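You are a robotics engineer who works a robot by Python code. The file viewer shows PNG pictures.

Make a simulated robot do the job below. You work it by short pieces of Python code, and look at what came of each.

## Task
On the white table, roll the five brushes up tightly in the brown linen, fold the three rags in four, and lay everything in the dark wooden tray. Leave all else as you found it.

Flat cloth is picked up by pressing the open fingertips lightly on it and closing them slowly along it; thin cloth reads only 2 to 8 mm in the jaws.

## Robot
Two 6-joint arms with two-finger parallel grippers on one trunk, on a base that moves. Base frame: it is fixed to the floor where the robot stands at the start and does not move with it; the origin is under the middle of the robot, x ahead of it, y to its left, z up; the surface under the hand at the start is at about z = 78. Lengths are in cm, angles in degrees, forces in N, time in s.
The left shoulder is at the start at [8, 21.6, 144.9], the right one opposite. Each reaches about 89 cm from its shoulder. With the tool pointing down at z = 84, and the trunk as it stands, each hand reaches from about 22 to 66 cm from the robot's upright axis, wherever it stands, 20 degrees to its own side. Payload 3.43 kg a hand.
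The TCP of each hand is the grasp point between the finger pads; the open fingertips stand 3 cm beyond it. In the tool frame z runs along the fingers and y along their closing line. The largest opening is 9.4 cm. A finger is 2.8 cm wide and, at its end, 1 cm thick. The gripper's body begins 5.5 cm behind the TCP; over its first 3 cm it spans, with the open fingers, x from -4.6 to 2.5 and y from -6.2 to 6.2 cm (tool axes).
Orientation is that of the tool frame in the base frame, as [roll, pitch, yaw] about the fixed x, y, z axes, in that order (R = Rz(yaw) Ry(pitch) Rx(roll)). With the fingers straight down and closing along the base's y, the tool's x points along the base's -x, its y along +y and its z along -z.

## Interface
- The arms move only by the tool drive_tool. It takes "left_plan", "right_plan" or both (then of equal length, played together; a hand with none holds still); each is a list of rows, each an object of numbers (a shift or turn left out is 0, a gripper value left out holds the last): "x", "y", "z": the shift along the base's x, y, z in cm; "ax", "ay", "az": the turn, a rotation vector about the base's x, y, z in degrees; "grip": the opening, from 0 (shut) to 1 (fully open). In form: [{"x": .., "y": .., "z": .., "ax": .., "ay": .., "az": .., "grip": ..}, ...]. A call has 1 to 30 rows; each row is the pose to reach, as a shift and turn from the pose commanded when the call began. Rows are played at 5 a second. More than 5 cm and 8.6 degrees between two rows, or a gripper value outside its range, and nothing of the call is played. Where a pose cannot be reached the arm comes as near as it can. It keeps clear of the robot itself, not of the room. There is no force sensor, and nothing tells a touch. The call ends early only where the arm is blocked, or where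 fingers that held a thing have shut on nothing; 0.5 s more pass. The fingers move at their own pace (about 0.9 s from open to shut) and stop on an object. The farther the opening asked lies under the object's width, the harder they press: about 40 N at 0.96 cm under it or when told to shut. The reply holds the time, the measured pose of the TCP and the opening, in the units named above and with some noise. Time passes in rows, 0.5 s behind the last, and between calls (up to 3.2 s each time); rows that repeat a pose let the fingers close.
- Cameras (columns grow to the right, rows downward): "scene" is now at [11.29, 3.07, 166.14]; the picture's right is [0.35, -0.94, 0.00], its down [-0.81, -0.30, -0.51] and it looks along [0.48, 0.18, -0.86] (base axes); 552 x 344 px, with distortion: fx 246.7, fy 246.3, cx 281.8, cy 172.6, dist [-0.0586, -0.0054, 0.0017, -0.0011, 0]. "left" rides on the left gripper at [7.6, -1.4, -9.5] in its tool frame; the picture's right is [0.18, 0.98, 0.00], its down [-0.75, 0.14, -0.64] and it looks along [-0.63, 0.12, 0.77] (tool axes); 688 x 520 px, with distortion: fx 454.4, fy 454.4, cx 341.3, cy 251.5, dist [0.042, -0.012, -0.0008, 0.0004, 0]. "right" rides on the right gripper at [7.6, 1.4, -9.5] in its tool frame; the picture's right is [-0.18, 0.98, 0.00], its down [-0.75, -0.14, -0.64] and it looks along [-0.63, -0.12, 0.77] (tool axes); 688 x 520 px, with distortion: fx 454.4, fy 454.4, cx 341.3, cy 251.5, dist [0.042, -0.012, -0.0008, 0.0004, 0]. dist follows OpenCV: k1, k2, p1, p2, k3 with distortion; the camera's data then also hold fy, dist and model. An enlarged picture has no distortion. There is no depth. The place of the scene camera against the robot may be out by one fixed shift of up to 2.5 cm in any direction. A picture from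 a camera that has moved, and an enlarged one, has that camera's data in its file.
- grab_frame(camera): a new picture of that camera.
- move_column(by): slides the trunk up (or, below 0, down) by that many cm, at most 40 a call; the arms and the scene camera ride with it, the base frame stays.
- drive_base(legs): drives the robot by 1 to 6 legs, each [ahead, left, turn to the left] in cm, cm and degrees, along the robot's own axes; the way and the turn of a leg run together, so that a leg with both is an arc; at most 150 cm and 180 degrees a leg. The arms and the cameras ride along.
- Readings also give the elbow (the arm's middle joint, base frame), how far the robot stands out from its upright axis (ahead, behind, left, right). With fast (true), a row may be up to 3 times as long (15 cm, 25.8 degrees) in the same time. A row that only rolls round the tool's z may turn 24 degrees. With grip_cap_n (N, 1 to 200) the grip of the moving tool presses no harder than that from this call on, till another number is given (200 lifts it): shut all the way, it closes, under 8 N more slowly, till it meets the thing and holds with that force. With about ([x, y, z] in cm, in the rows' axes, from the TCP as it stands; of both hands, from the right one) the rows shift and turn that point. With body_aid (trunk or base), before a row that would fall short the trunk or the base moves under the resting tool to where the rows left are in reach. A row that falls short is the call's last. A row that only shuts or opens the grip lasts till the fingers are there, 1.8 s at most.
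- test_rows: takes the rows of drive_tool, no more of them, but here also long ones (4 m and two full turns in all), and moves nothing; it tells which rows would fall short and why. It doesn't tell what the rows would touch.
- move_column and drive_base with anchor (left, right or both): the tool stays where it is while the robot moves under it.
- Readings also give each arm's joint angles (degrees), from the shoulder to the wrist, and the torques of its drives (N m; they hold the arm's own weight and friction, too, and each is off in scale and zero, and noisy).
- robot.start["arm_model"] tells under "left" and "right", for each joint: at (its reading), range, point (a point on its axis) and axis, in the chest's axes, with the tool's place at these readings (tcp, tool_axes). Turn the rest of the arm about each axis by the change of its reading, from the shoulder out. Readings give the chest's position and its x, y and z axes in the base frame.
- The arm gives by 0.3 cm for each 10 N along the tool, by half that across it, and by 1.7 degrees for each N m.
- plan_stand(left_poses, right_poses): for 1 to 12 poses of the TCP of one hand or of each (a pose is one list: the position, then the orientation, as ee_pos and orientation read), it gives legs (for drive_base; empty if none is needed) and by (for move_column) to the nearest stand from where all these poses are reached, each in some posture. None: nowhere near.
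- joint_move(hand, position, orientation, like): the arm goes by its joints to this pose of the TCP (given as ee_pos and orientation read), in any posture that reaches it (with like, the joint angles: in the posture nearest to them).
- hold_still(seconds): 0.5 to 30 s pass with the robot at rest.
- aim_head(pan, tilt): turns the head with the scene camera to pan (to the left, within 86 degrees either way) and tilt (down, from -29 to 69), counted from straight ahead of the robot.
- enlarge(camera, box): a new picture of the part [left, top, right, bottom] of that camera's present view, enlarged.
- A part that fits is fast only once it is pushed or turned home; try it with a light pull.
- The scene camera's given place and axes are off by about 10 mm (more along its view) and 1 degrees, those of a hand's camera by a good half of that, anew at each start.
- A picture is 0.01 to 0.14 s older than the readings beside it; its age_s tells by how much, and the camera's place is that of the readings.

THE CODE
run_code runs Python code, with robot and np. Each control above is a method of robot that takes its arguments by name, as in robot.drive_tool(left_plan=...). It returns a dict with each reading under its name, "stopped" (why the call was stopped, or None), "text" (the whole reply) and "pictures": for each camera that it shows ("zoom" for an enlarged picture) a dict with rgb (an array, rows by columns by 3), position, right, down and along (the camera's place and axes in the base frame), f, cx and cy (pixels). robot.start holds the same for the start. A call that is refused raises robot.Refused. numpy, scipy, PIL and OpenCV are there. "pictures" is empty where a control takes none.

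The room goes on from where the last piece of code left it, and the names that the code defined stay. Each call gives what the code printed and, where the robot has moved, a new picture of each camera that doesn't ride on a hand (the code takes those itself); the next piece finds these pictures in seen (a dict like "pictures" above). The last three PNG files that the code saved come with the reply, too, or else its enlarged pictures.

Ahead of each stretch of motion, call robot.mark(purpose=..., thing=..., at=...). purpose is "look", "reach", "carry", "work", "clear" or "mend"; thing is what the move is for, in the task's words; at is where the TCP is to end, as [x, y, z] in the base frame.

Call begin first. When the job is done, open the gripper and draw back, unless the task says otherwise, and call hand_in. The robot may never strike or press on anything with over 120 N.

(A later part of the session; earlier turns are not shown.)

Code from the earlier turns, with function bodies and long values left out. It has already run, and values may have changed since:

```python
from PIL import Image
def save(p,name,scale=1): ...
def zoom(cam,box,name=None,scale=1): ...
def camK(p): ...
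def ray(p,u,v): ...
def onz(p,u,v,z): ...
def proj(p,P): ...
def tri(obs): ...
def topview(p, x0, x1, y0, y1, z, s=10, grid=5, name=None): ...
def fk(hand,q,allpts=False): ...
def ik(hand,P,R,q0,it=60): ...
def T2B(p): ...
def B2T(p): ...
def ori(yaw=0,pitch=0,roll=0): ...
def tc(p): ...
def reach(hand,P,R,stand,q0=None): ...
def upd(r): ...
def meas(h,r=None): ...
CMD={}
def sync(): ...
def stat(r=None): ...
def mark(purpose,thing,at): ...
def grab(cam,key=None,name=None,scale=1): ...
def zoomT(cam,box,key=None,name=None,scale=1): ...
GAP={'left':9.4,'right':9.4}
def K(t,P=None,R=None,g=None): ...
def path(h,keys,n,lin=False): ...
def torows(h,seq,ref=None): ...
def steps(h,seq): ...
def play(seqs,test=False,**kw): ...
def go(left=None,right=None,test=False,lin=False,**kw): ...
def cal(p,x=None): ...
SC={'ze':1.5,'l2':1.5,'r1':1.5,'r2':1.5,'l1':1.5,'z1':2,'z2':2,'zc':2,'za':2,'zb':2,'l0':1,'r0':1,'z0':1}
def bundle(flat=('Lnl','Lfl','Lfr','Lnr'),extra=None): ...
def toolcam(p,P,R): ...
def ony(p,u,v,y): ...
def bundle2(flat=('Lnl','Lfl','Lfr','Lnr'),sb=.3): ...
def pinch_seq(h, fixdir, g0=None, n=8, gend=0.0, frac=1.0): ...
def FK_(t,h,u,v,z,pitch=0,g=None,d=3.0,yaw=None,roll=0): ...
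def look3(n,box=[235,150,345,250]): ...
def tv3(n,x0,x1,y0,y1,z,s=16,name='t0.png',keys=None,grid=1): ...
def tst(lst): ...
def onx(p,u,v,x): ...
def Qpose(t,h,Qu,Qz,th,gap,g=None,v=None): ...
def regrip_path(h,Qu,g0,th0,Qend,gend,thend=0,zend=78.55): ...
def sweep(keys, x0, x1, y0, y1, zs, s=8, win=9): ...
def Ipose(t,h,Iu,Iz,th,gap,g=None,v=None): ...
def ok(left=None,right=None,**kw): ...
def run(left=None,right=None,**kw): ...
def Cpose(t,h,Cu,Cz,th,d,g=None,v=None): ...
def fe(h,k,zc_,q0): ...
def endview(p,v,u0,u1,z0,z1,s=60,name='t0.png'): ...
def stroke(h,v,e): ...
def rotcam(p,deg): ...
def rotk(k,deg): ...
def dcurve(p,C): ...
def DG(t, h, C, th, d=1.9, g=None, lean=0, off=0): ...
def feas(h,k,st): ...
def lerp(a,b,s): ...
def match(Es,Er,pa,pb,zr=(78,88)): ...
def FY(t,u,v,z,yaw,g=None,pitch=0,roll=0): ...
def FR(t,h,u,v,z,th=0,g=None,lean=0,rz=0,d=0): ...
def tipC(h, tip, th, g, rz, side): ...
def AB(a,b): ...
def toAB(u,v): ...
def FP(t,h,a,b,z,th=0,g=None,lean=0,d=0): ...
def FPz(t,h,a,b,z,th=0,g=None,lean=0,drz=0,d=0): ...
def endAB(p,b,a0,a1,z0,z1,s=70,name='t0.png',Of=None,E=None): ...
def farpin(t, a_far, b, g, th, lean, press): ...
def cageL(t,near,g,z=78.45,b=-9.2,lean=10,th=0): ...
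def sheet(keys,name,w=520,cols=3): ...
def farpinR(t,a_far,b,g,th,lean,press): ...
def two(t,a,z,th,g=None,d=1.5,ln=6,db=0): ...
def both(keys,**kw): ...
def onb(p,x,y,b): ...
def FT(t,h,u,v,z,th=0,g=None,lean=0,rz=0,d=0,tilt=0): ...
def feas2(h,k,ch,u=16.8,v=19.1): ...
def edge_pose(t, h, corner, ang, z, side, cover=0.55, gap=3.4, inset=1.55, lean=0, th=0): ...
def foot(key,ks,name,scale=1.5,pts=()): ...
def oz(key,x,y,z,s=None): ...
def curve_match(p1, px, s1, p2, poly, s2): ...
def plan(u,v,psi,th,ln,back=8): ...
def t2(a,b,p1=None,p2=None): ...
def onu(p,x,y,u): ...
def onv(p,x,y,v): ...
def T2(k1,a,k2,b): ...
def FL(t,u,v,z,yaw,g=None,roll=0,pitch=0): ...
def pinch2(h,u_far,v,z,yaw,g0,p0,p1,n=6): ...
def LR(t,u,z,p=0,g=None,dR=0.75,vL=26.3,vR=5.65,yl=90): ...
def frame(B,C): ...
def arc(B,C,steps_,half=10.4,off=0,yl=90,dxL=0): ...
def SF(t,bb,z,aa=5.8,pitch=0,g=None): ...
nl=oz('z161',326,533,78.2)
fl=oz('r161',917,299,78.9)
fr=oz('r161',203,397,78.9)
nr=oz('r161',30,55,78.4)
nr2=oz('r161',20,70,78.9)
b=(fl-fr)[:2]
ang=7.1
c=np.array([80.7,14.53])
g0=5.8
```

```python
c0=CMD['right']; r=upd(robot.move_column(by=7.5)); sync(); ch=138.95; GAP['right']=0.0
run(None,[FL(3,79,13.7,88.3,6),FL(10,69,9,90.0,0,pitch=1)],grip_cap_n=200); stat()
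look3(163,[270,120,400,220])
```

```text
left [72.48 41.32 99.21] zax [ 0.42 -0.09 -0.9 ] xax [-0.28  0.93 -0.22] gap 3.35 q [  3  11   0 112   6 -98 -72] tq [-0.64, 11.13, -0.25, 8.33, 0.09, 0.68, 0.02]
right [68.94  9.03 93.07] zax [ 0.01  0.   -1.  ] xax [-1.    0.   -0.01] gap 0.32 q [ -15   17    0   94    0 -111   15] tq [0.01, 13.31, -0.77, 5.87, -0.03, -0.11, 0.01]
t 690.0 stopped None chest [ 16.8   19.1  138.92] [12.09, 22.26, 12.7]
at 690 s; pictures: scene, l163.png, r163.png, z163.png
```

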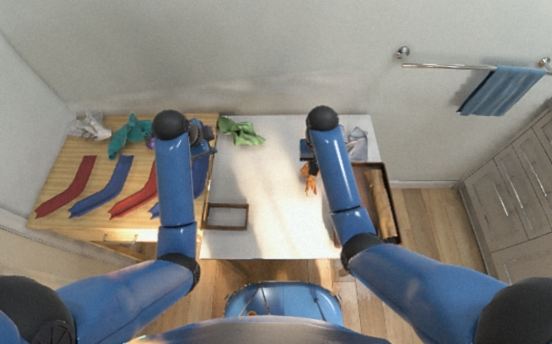

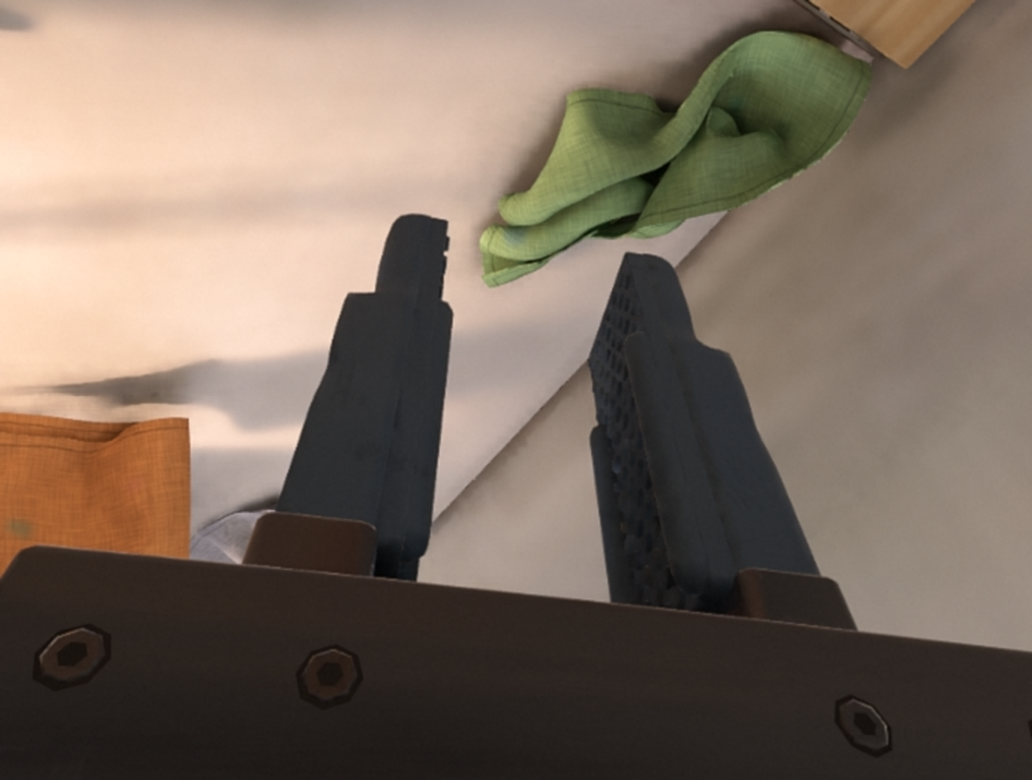

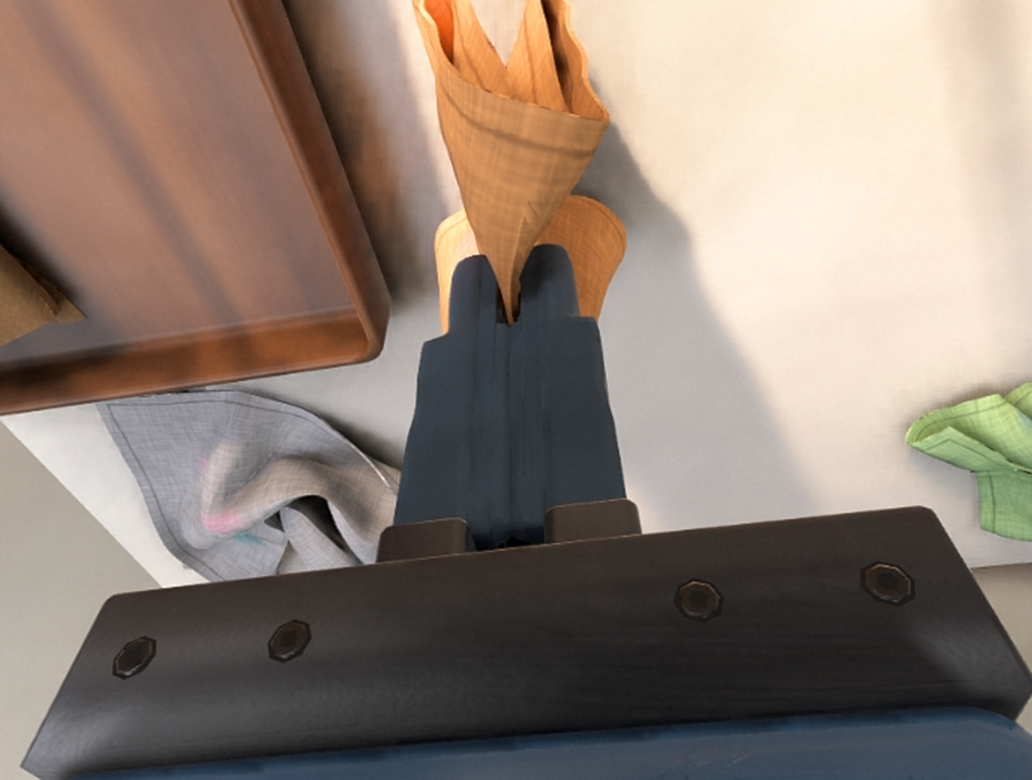

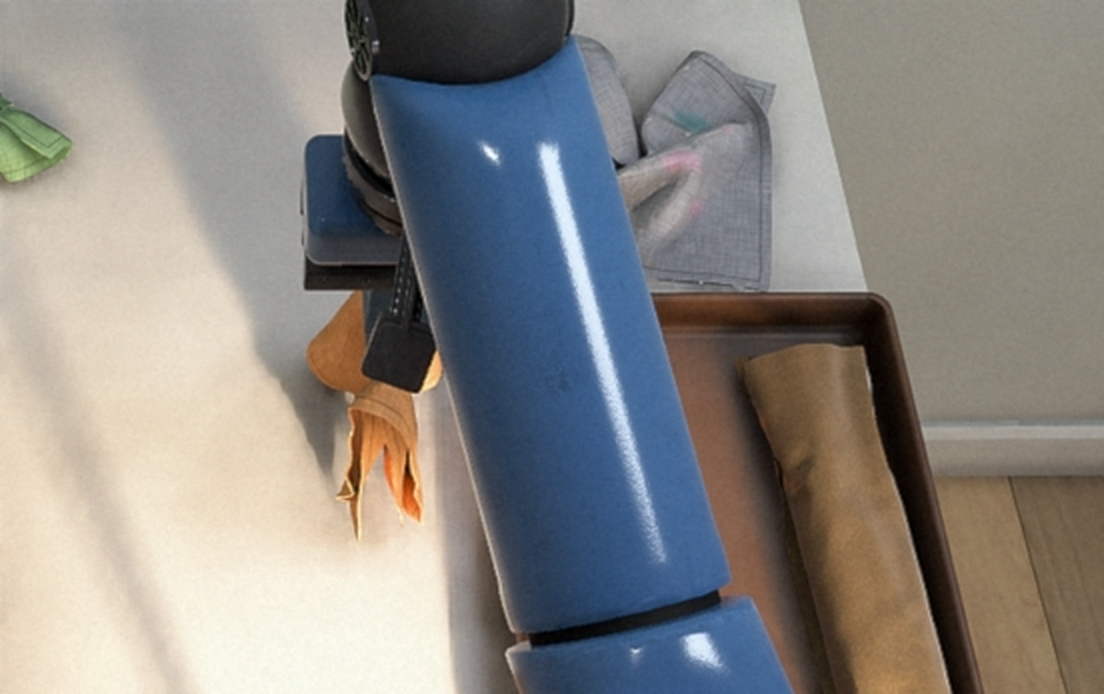

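```python
l=cal('l163'); print(onv(l,188/1.5,417/1.5,9.5),onv(l,10/1.5,412/1.5,10))
def tray_lay(U,vend=-9.3,zend=79.4):
    return [FY(4,U,4.5,88.6,0),FY(8,U,-1,86.8,0,roll=10),FY(12,U,-5.5,83.6,0,roll=25),FY(16,U,vend+0.7,zend+1.9,0,roll=36),FL(18,U,vend,zend,0,roll=40)]
run(None,tray_lay(68.7),grip_cap_n=200); stat()
grab('right','r164','r164.png',1.5); zoomT('scene',[305,145,405,225],'z164','z164.png',2); SC['z164']=2
```

```text
[75.35  9.5  78.31] [66.41 10.   78.61]
left [72.5  41.3  99.21] zax [ 0.42 -0.09 -0.9 ] xax [-0.28  0.93 -0.22] gap 3.35 q [  3  11   0 112   6 -98 -72] tq [-0.36, 11.06, 0.07, 8.27, 0.1, 0.65, 0.02]
right [ 68.73 -11.18  82.48] zax [-0.    0.64 -0.76] xax [-1. -0.  0.] gap 0.32 q [ 27  25   0  55  36 -98 -27] tq [0.4, 13.93, -0.83, 5.75, 0.72, -0.45, 0.09]
t 694.4 stopped None chest [ 16.83  19.07 138.92] [12.09, 22.26, 12.7]
at 694 s; pictures: scene, r164.png, z164.png
```

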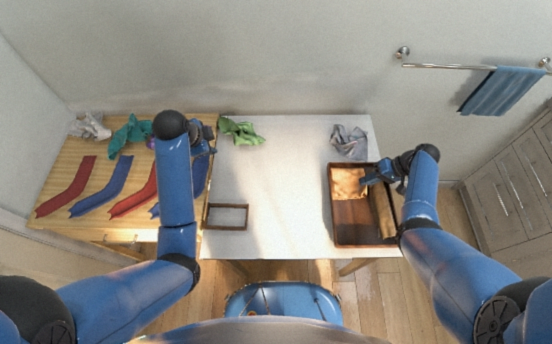

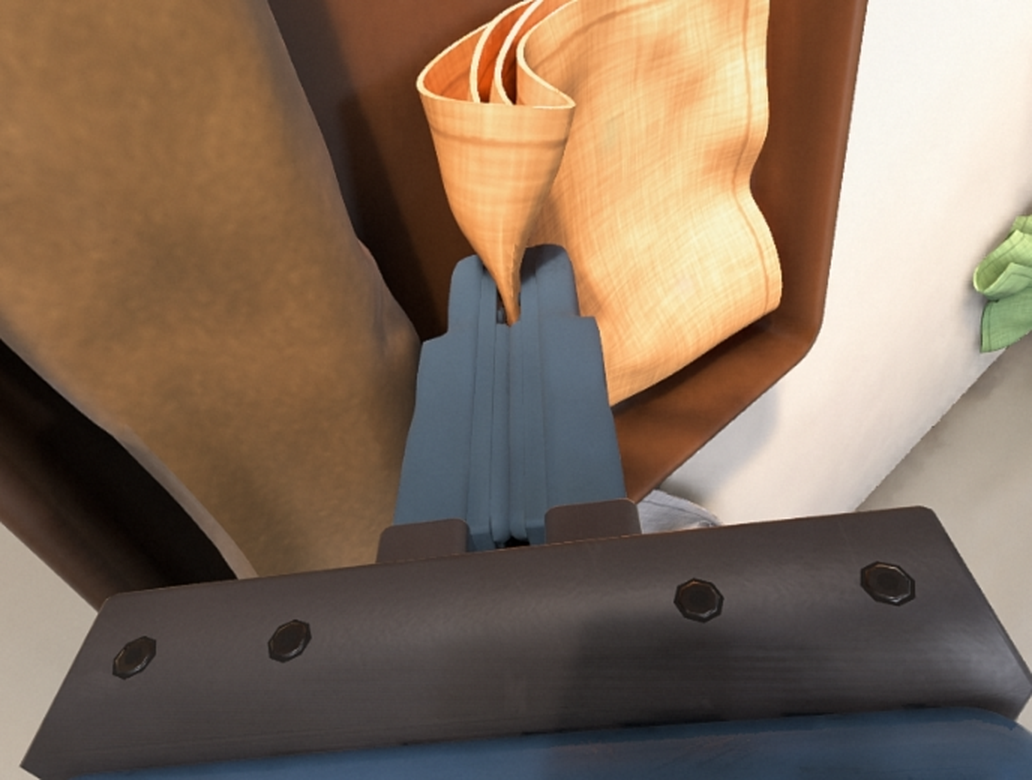

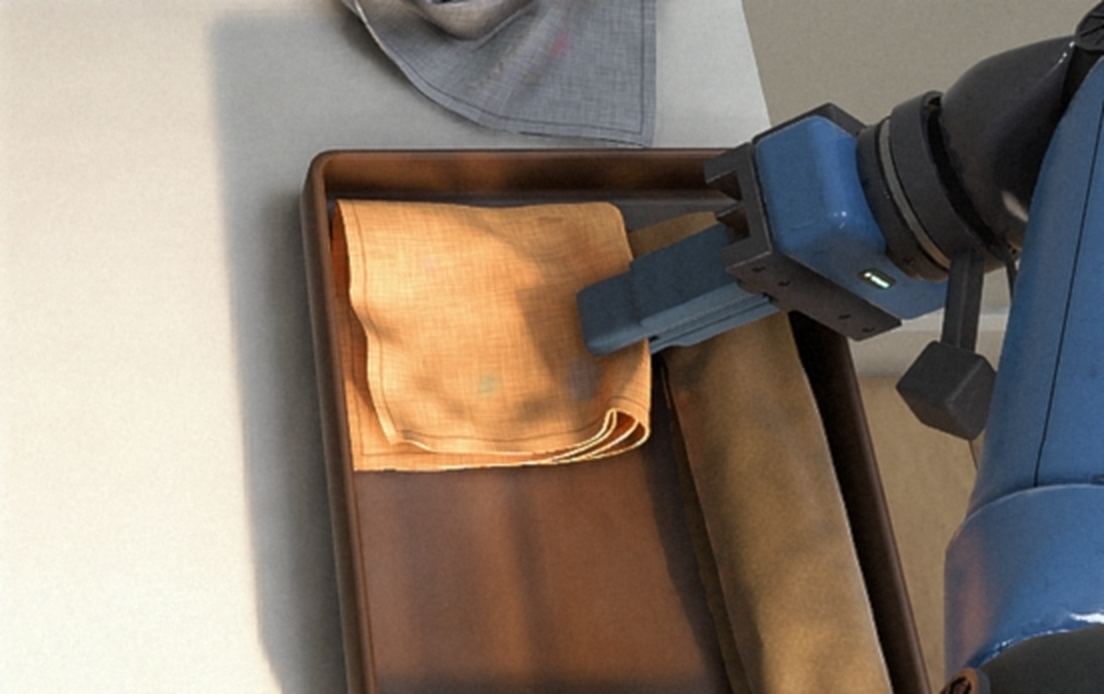

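```python
run(None,[FL(4,68.7,-10.7,79.4,0,roll=40)],grip_cap_n=200)
def tray_release():
    P,R=CMD['right']; y=R[:,1]; zf=R[:,2]; up=y if y[2]>0 else -y
    GAP['right']=0.32
    return [K(4,P+up*0.9,R,2.1),K(9,P+up*0.9-zf*4,R,2.1),K(13,P+up*2.5-zf*8,R,2.8)]
Rk=tray_release(); mark('clear','orange rag',Rk[-1]['P'])
run(None,Rk,lin=True,grip_cap_n=200); stat()
grab('right','r165','r165.png',1.5); zoomT('scene',[320,150,390,210],'z165','z165.png',2); SC['z165']=2
```

```text
left [72.47 41.32 99.21] zax [ 0.42 -0.09 -0.9 ] xax [-0.28  0.93 -0.22] gap 3.35 q [  3  11   0 112   6 -98 -72] tq [-0.72, 11.29, 0.31, 8.19, 0.12, 0.64, 0.0]
right [ 68.7  -15.83  90.24] zax [-0.    0.64 -0.77] xax [-1. -0.  0.] gap 2.62 q [  31   26    0   66   36 -112  -23] tq [0.41, 15.49, -0.97, 5.48, 0.74, -0.34, 0.02]
t 699.1 stopped None chest [ 16.79  19.1  138.92] [12.09, 22.26, 12.7]
at 699 s; pictures: scene, r165.png, z165.png
```

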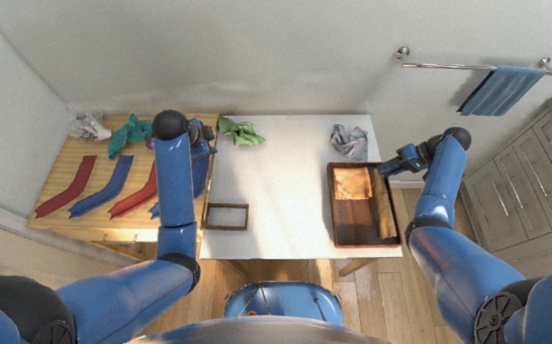

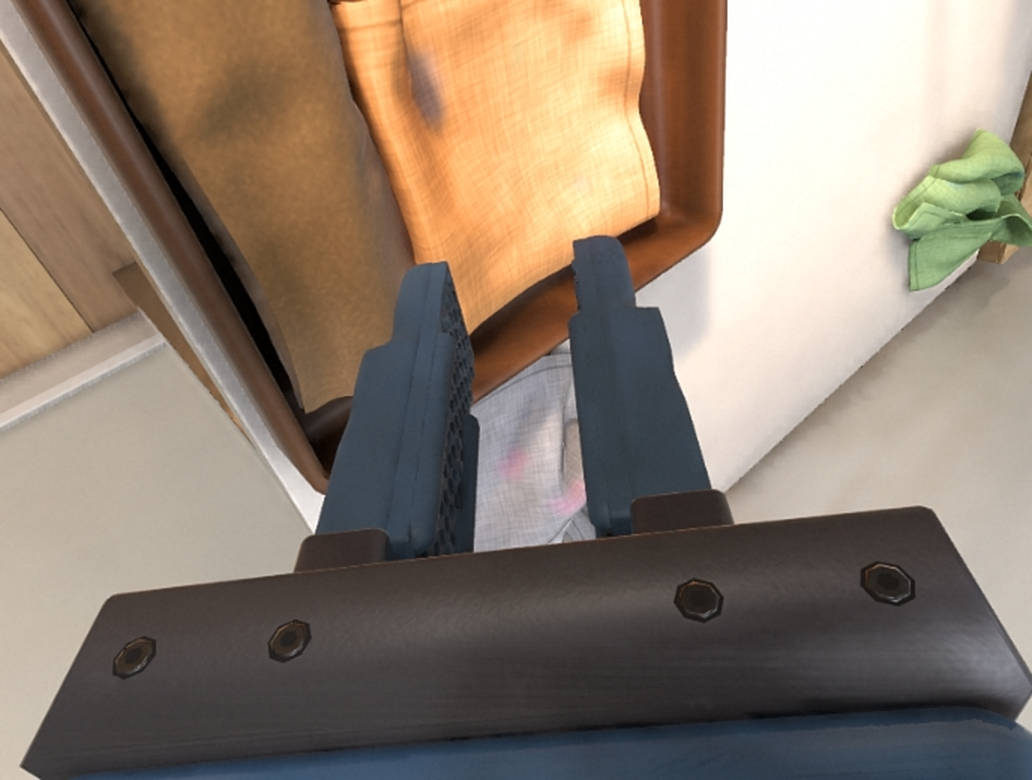

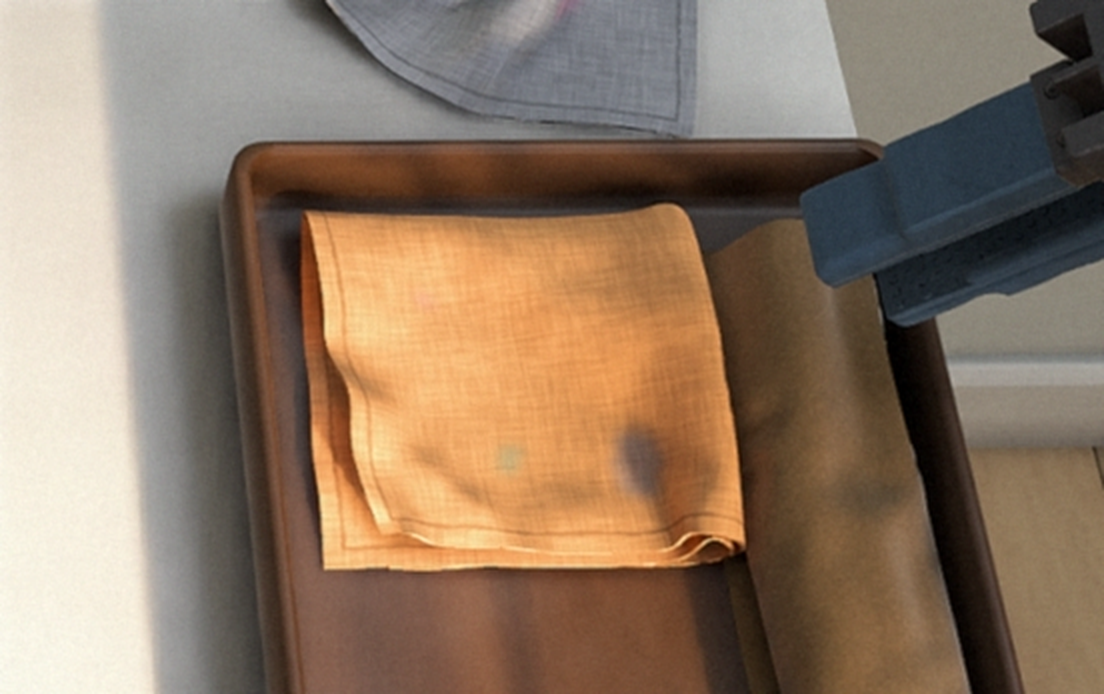

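```python
zoomT('scene',[212,110,272,152],'gn2','gn2.png',1.8); SC['gn2']=1.8
zoomT('left',[300,0,600,220],'lg2','lg2.png',1.5); SC['lg2']=1.5
im1=topview(cal('l154'),80,104,22,48,79.5,s=30,grid=2); im2=topview(cal('gn2'),80,104,22,48,79.5,s=30,grid=2)
Image.fromarray(np.hstack([im1,im2])).save('gtop.png')
```

```text
at 699 s; pictures: gn2.png, lg2.png, gtop.png
```

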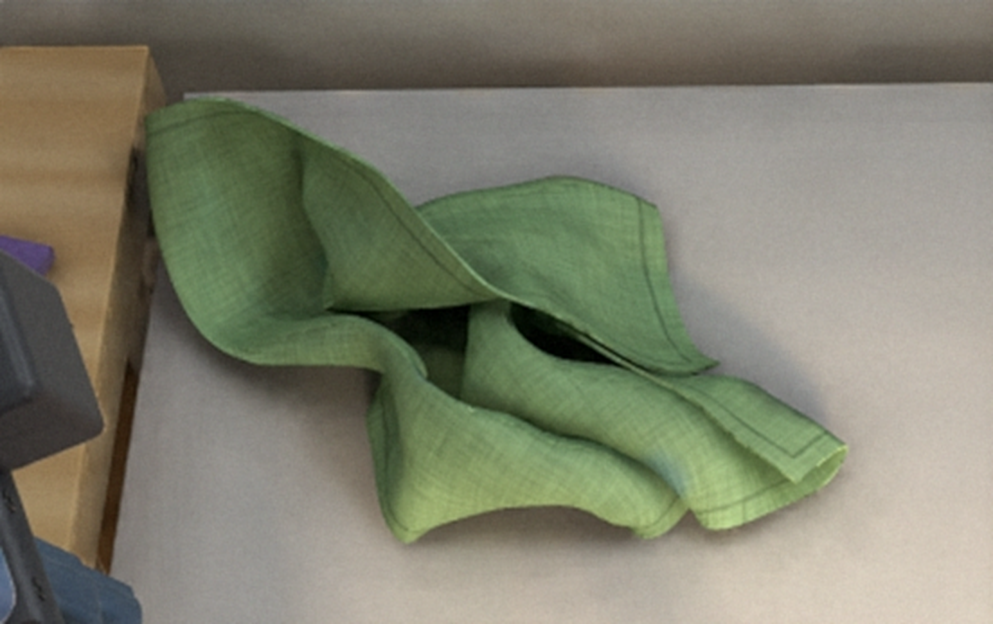

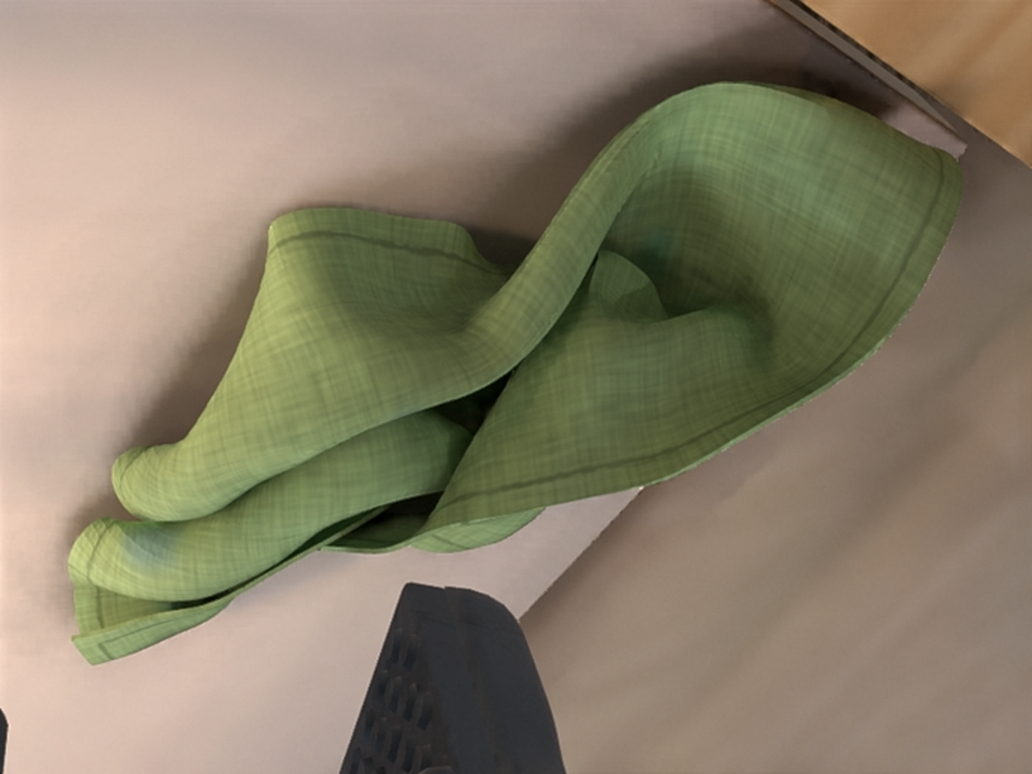

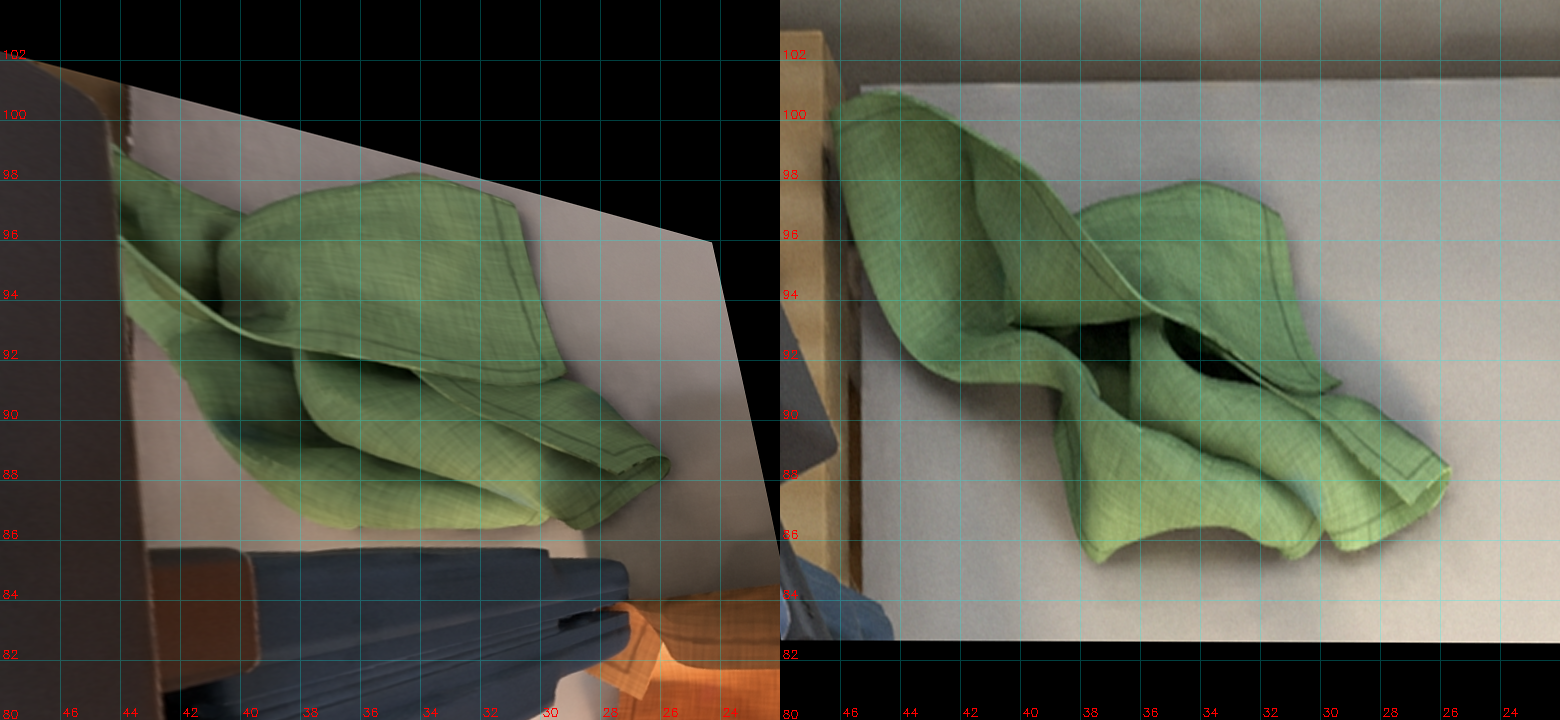

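```python
L=[FL(9,86,35,85,-8,pitch=28,g=0.5),FL(13,88.0,33.6,81,0,pitch=28,g=0.5),FL(16,88.2,33.5,78.45,0,pitch=28,g=0.5),FL(30,69,17.2,78.45,0,pitch=22,g=0.5)]
Rk=[FY(6,66,-11,89,25,pitch=8,roll=28,g=3.4),FY(14,64,-4,89,65,pitch=15,roll=15,g=3.4)]
mark('work','green rag',L[-1]['P'])
run(L,Rk,grip_cap_n=200); stat()
L=[FL(5,68,20,86,10,pitch=12,g=3.0)]
run(L,None,grip_cap_n=200)
look3(166,[235,120,335,200])
```

```text
left [67.85 17.15 81.82] zax [ 0.37  0.   -0.93] xax [-0.93  0.   -0.37] gap 0.46 q [-34  11   0  80 -13 -73  36] tq [-0.35, 12.16, 0.35, 8.49, -0.13, 0.39, -0.05]
right [63.21 -4.71 91.86] zax [ 0.25  0.26 -0.93] xax [-0.35 -0.88 -0.34] gap 3.43 q [  13   -1    0  112   18 -100  -75] tq [0.41, 7.36, -0.84, 6.27, 0.33, 0.23, 0.02]
t 705.5 stopped None chest [ 16.8   19.09 138.92] [12.09, 22.26, 12.7]
at 707 s; pictures: scene, l166.png, r166.png, z166.png
```

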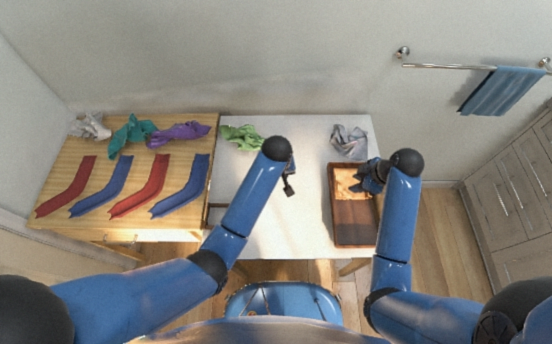

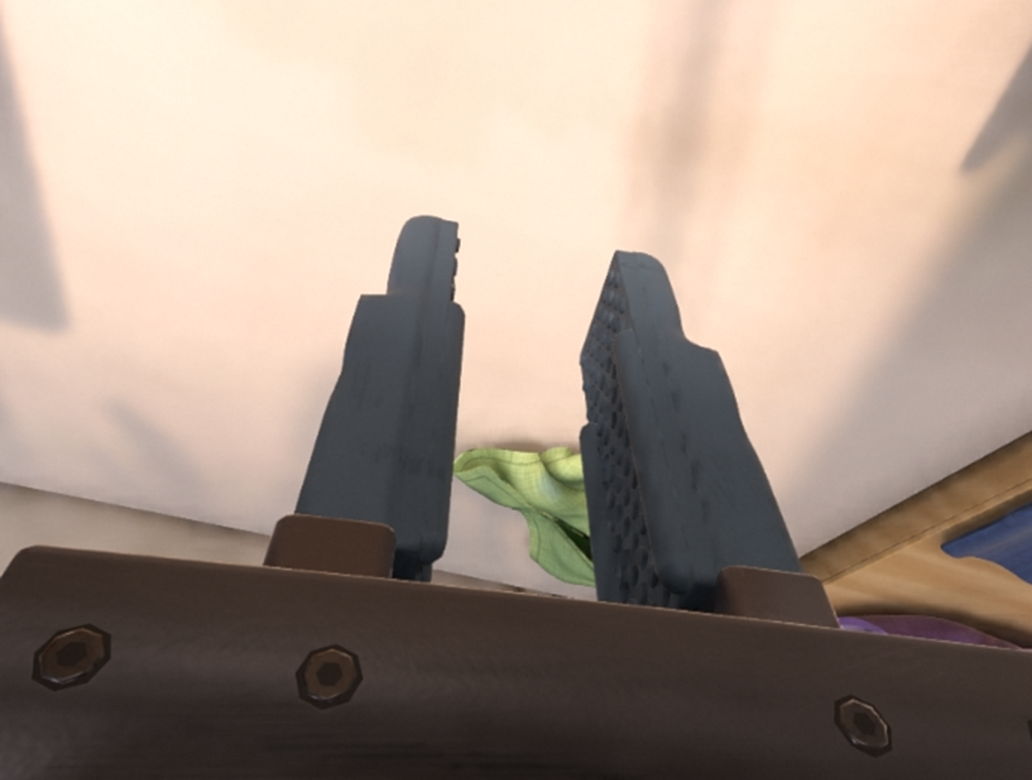

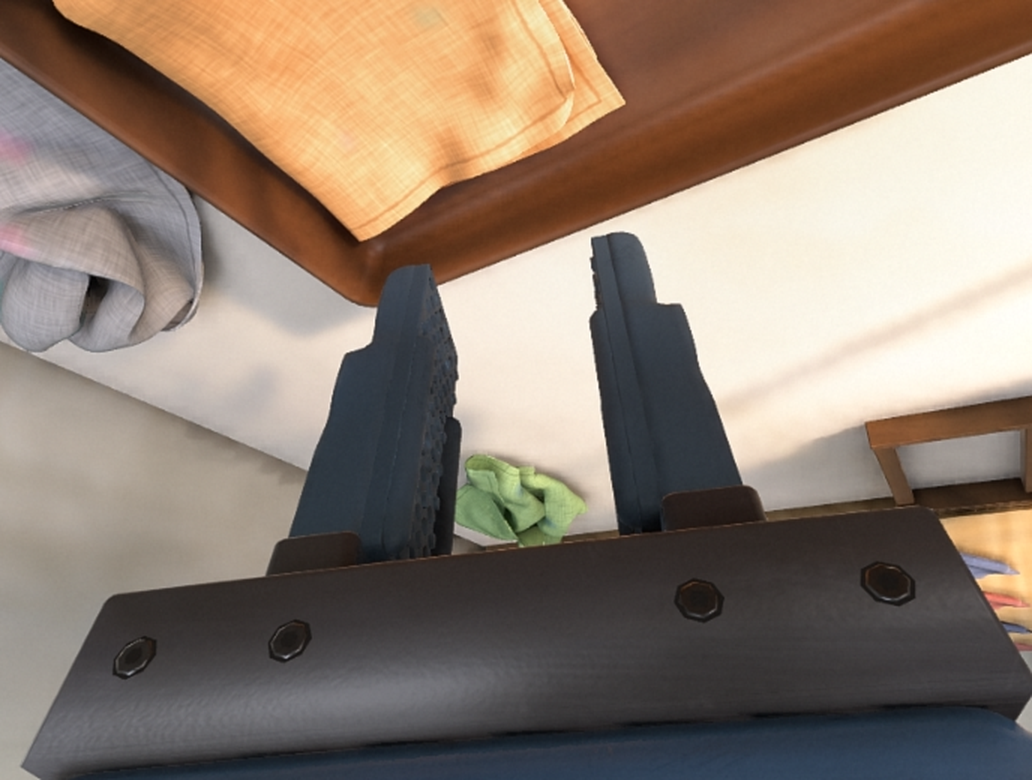

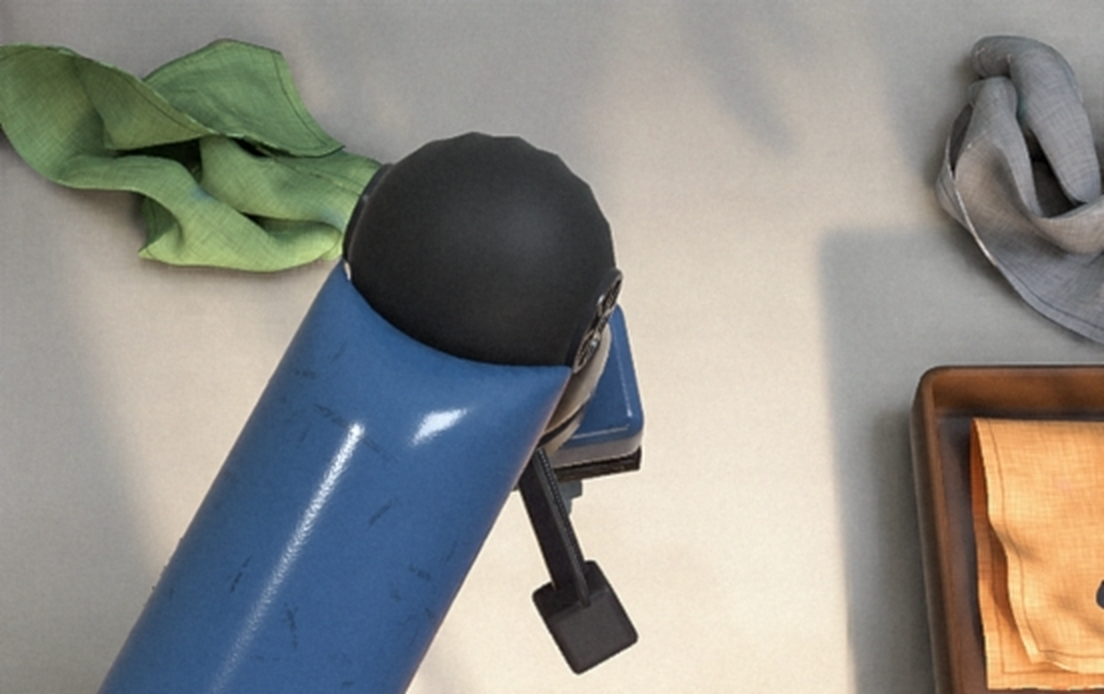

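```python
mark('mend','green rag',(68,17,81.5))
L=[FL(7,85.5,31.5,83,0,pitch=26,g=0.5),FL(9,87.3,32.6,80.5,0,pitch=28,g=0.5),FL(13,87.6,32.8,78.02,0,pitch=28,g=0.5),FL(18,83.5,29.3,78.02,0,pitch=27,g=0.5)]
run(L,None,grip_cap_n=200); stat()
grab('left','l167','l167.png',1.5)
```

```text
left [82.21 29.27 81.7 ] zax [ 0.46  0.01 -0.89] xax [-0.89  0.   -0.46] gap 0.43 q [-14  24   0  58  -8 -56  16] tq [-1.14, 11.56, 0.27, 5.42, 0.3, -0.14, 0.06]
right [63.21 -4.73 91.89] zax [ 0.25  0.26 -0.93] xax [-0.35 -0.88 -0.34] gap 3.43 q [  13    0    0  112   18 -100  -75] tq [0.44, 7.27, -0.88, 6.27, 0.35, 0.22, 0.02]
t 711.0 stopped None chest [ 16.72  19.09 138.92] [12.09, 22.26, 12.7]
at 711 s; pictures: scene, l167.png
```

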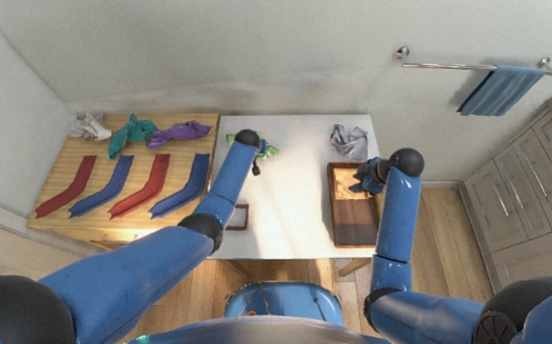

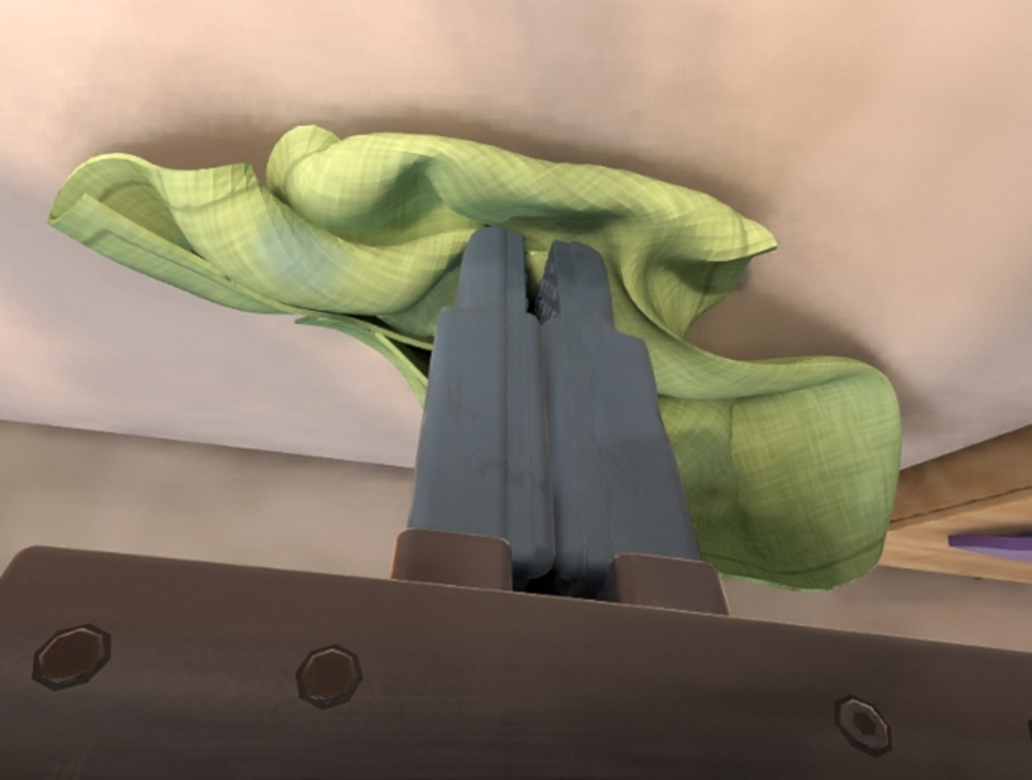

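```python
run([FL(12,68,17.5,78.03,0,pitch=22,g=0.5)],None,grip_cap_n=200); stat()
run([FL(3,68,18,82.5,4,pitch=18,g=1.2),FL(7,70,20,87,12,pitch=6,g=3.0)],None,grip_cap_n=200)
look3(168,[245,130,335,200])
```

```text
left [66.96 17.45 81.67] zax [ 0.38  0.01 -0.93] xax [-0.93  0.   -0.38] gap 0.43 q [-34  10   0  81 -13 -73  36] tq [-0.98, 9.56, 0.26, 6.45, 0.34, 0.03, -0.01]
right [63.23 -4.72 91.89] zax [ 0.25  0.26 -0.93] xax [-0.35 -0.88 -0.34] gap 3.43 q [  13    0    0  112   18 -100  -75] tq [0.53, 7.5, -0.84, 6.26, 0.34, 0.21, 0.03]
t 713.8 stopped None chest [ 16.75  19.12 138.92] [12.09, 22.26, 12.7]
at 716 s; pictures: scene, l168.png, r168.png, z168.png
```

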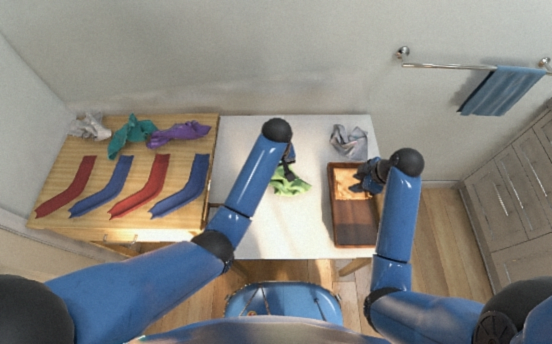

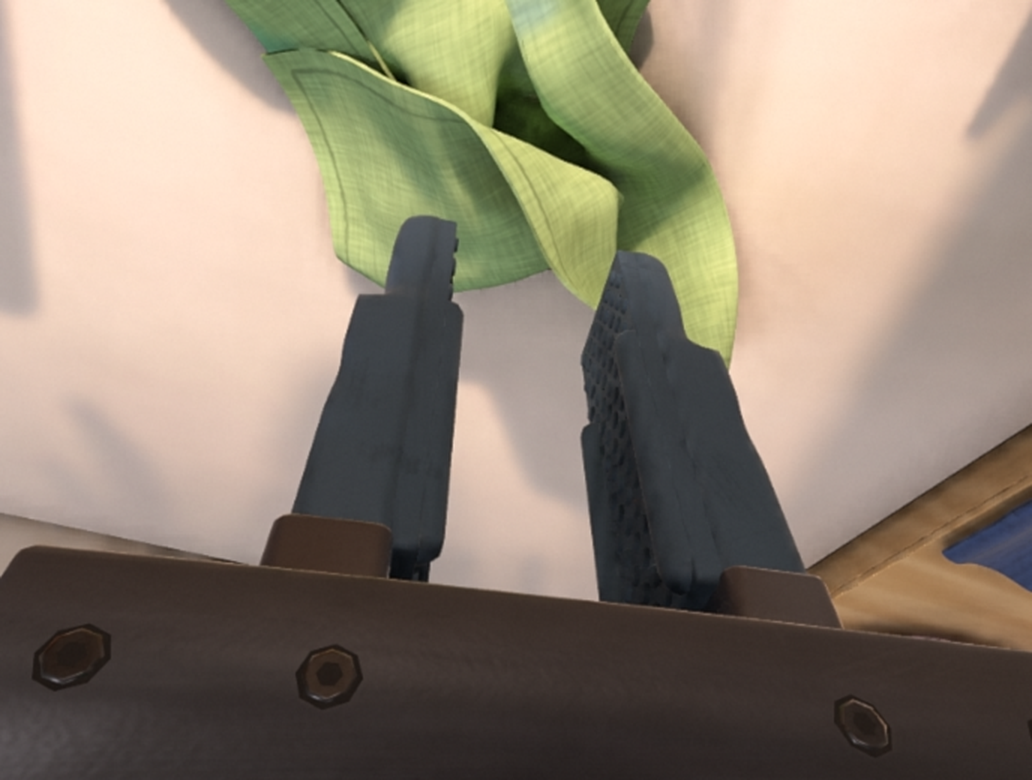

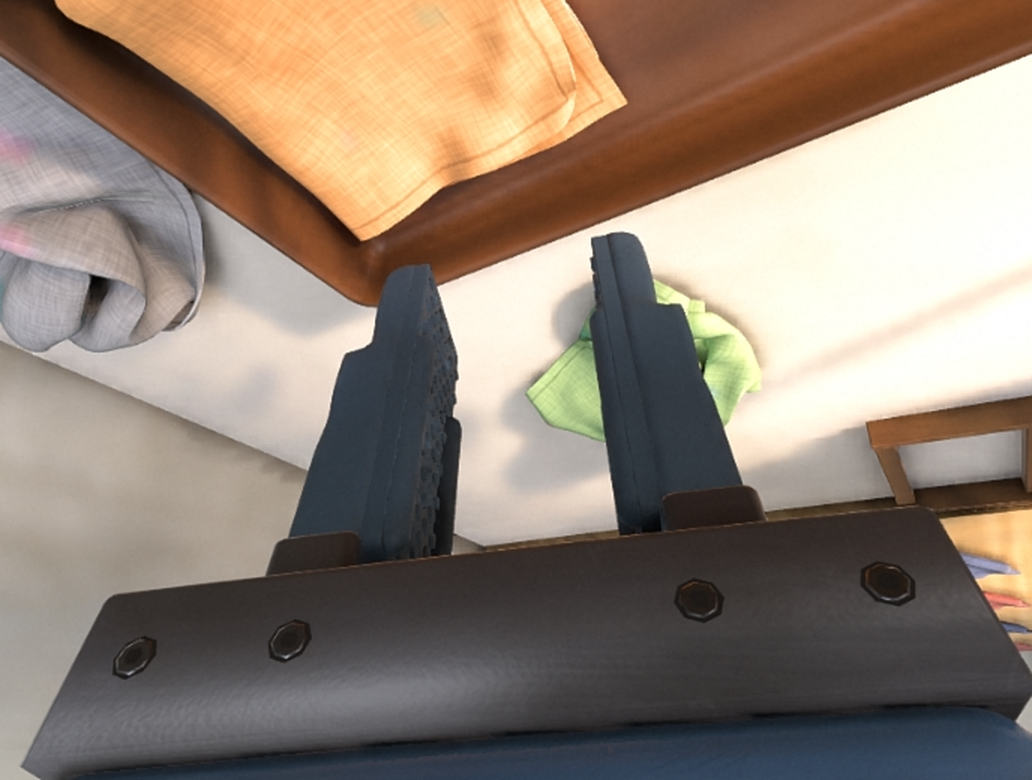

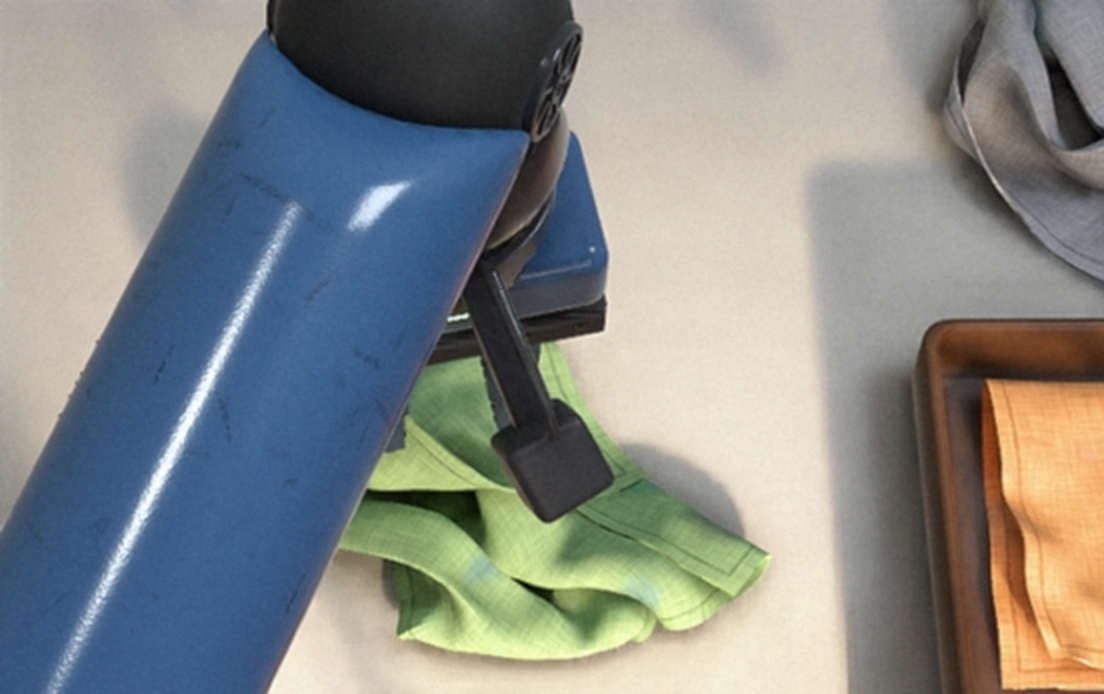

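```python
print('B',T2('l168',(262,55),'z168',(644,477)),'fold',T2('l168',(336,258),'r168',(527,392)))
print('edge mid',curve_match(cal('l168'),(305,140),1.5,cal('r168'),[(527,392),(555,360),(580,338),(592,318)],1.5))
print('E',oz('z168',733,597,79.3),oz('z168',770,555,79.2), 'near edge',curve_match(cal('l168'),(400,82),1.5,cal('z168'),[(644,477),(560,515),(515,490),(460,470)],2))
im1=topview(cal('l168'),62,84,6,30,79.0,s=30,grid=2); im2=topview(cal('z168'),62,84,6,30,79.0,s=30,grid=2)
Image.fromarray(np.hstack([im1,im2])).save('gtop.png')
```

```text
B (array([71.23, 12.73, 79.48]), [0.13, 0.13]) fold (array([77.43, 15.93, 78.78]), [0.2, 0.2])
edge mid (array([74.08, 14.03, 78.22]), np.float64(0.0), array([556.28, 358.87]))
E [66.27  9.68 79.3 ] [68.    8.23 79.2 ] near edge (array([78.62, 15.91, 62.2 ]), np.float64(0.01), array([546.15, 507.31]))
at 716 s; pictures: gtop.png
```

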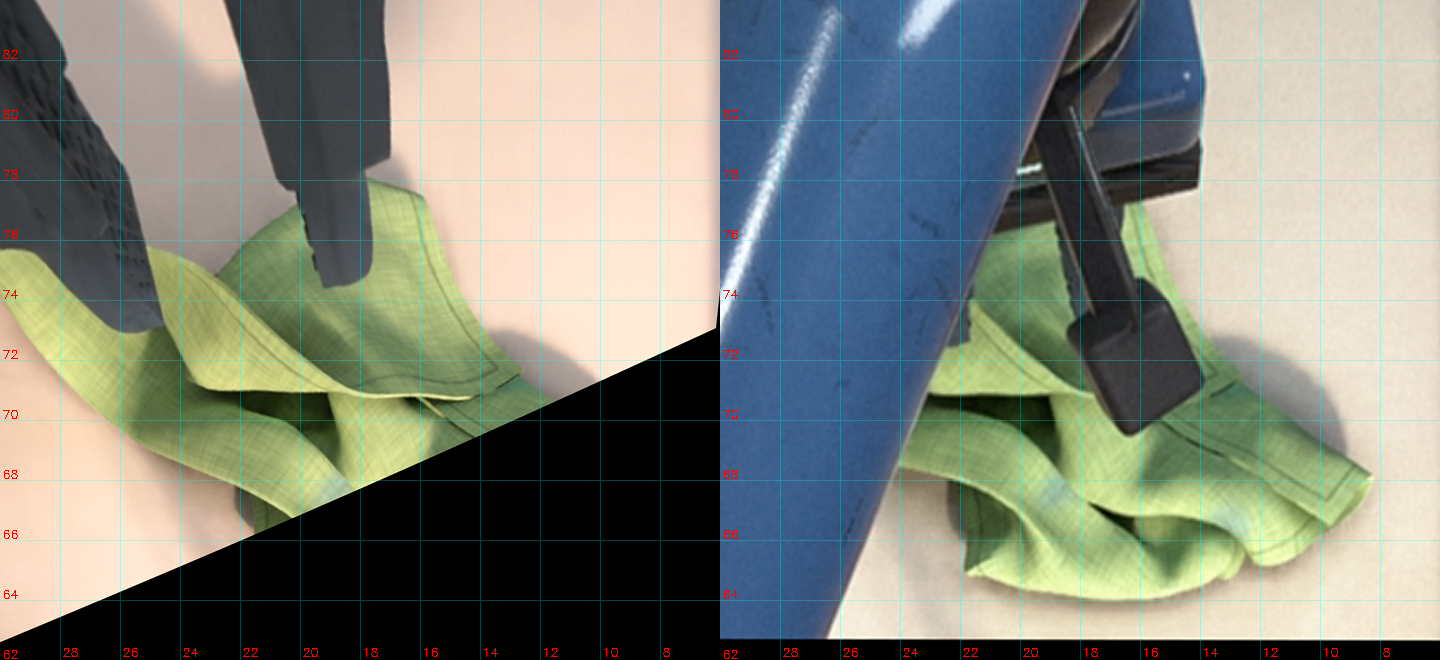

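```python
k0=edge_pose(6,'left',(71.3,12.7),116,82.5,-1,cover=0.75,gap=3.2,inset=2.0); k1=edge_pose(11,'left',(71.3,12.7),116,77.97,-1,cover=0.75,gap=3.2,inset=2.0)
foot('l168',[dict(k1,P=k1['P']+[0,0,1.2])],'f.png')
mark('reach','green rag',k1['P'])
run([k0,k1],None,grip_cap_n=200); stat()
grab('left','l169','l169.png',1.5)
```

```text
left [72.11 15.58 81.36] zax [ 0.    0.01 -1.  ] xax [-0.9  -0.44 -0.01] gap 3.0 q [-28  33   0  48   0 -81  54] tq [-0.71, 13.19, 0.18, 5.51, 0.0, 0.05, 0.1]
right [63.19 -4.73 91.89] zax [ 0.25  0.26 -0.93] xax [-0.35 -0.88 -0.34] gap 3.43 q [  13    0    0  112   18 -100  -75] tq [0.44, 7.63, -0.9, 6.26, 0.35, 0.2, 0.03]
t 718.7 stopped None chest [ 16.7   19.09 138.92] [12.09, 22.26, 12.7]
at 719 s; pictures: scene, f.png, l169.png
```

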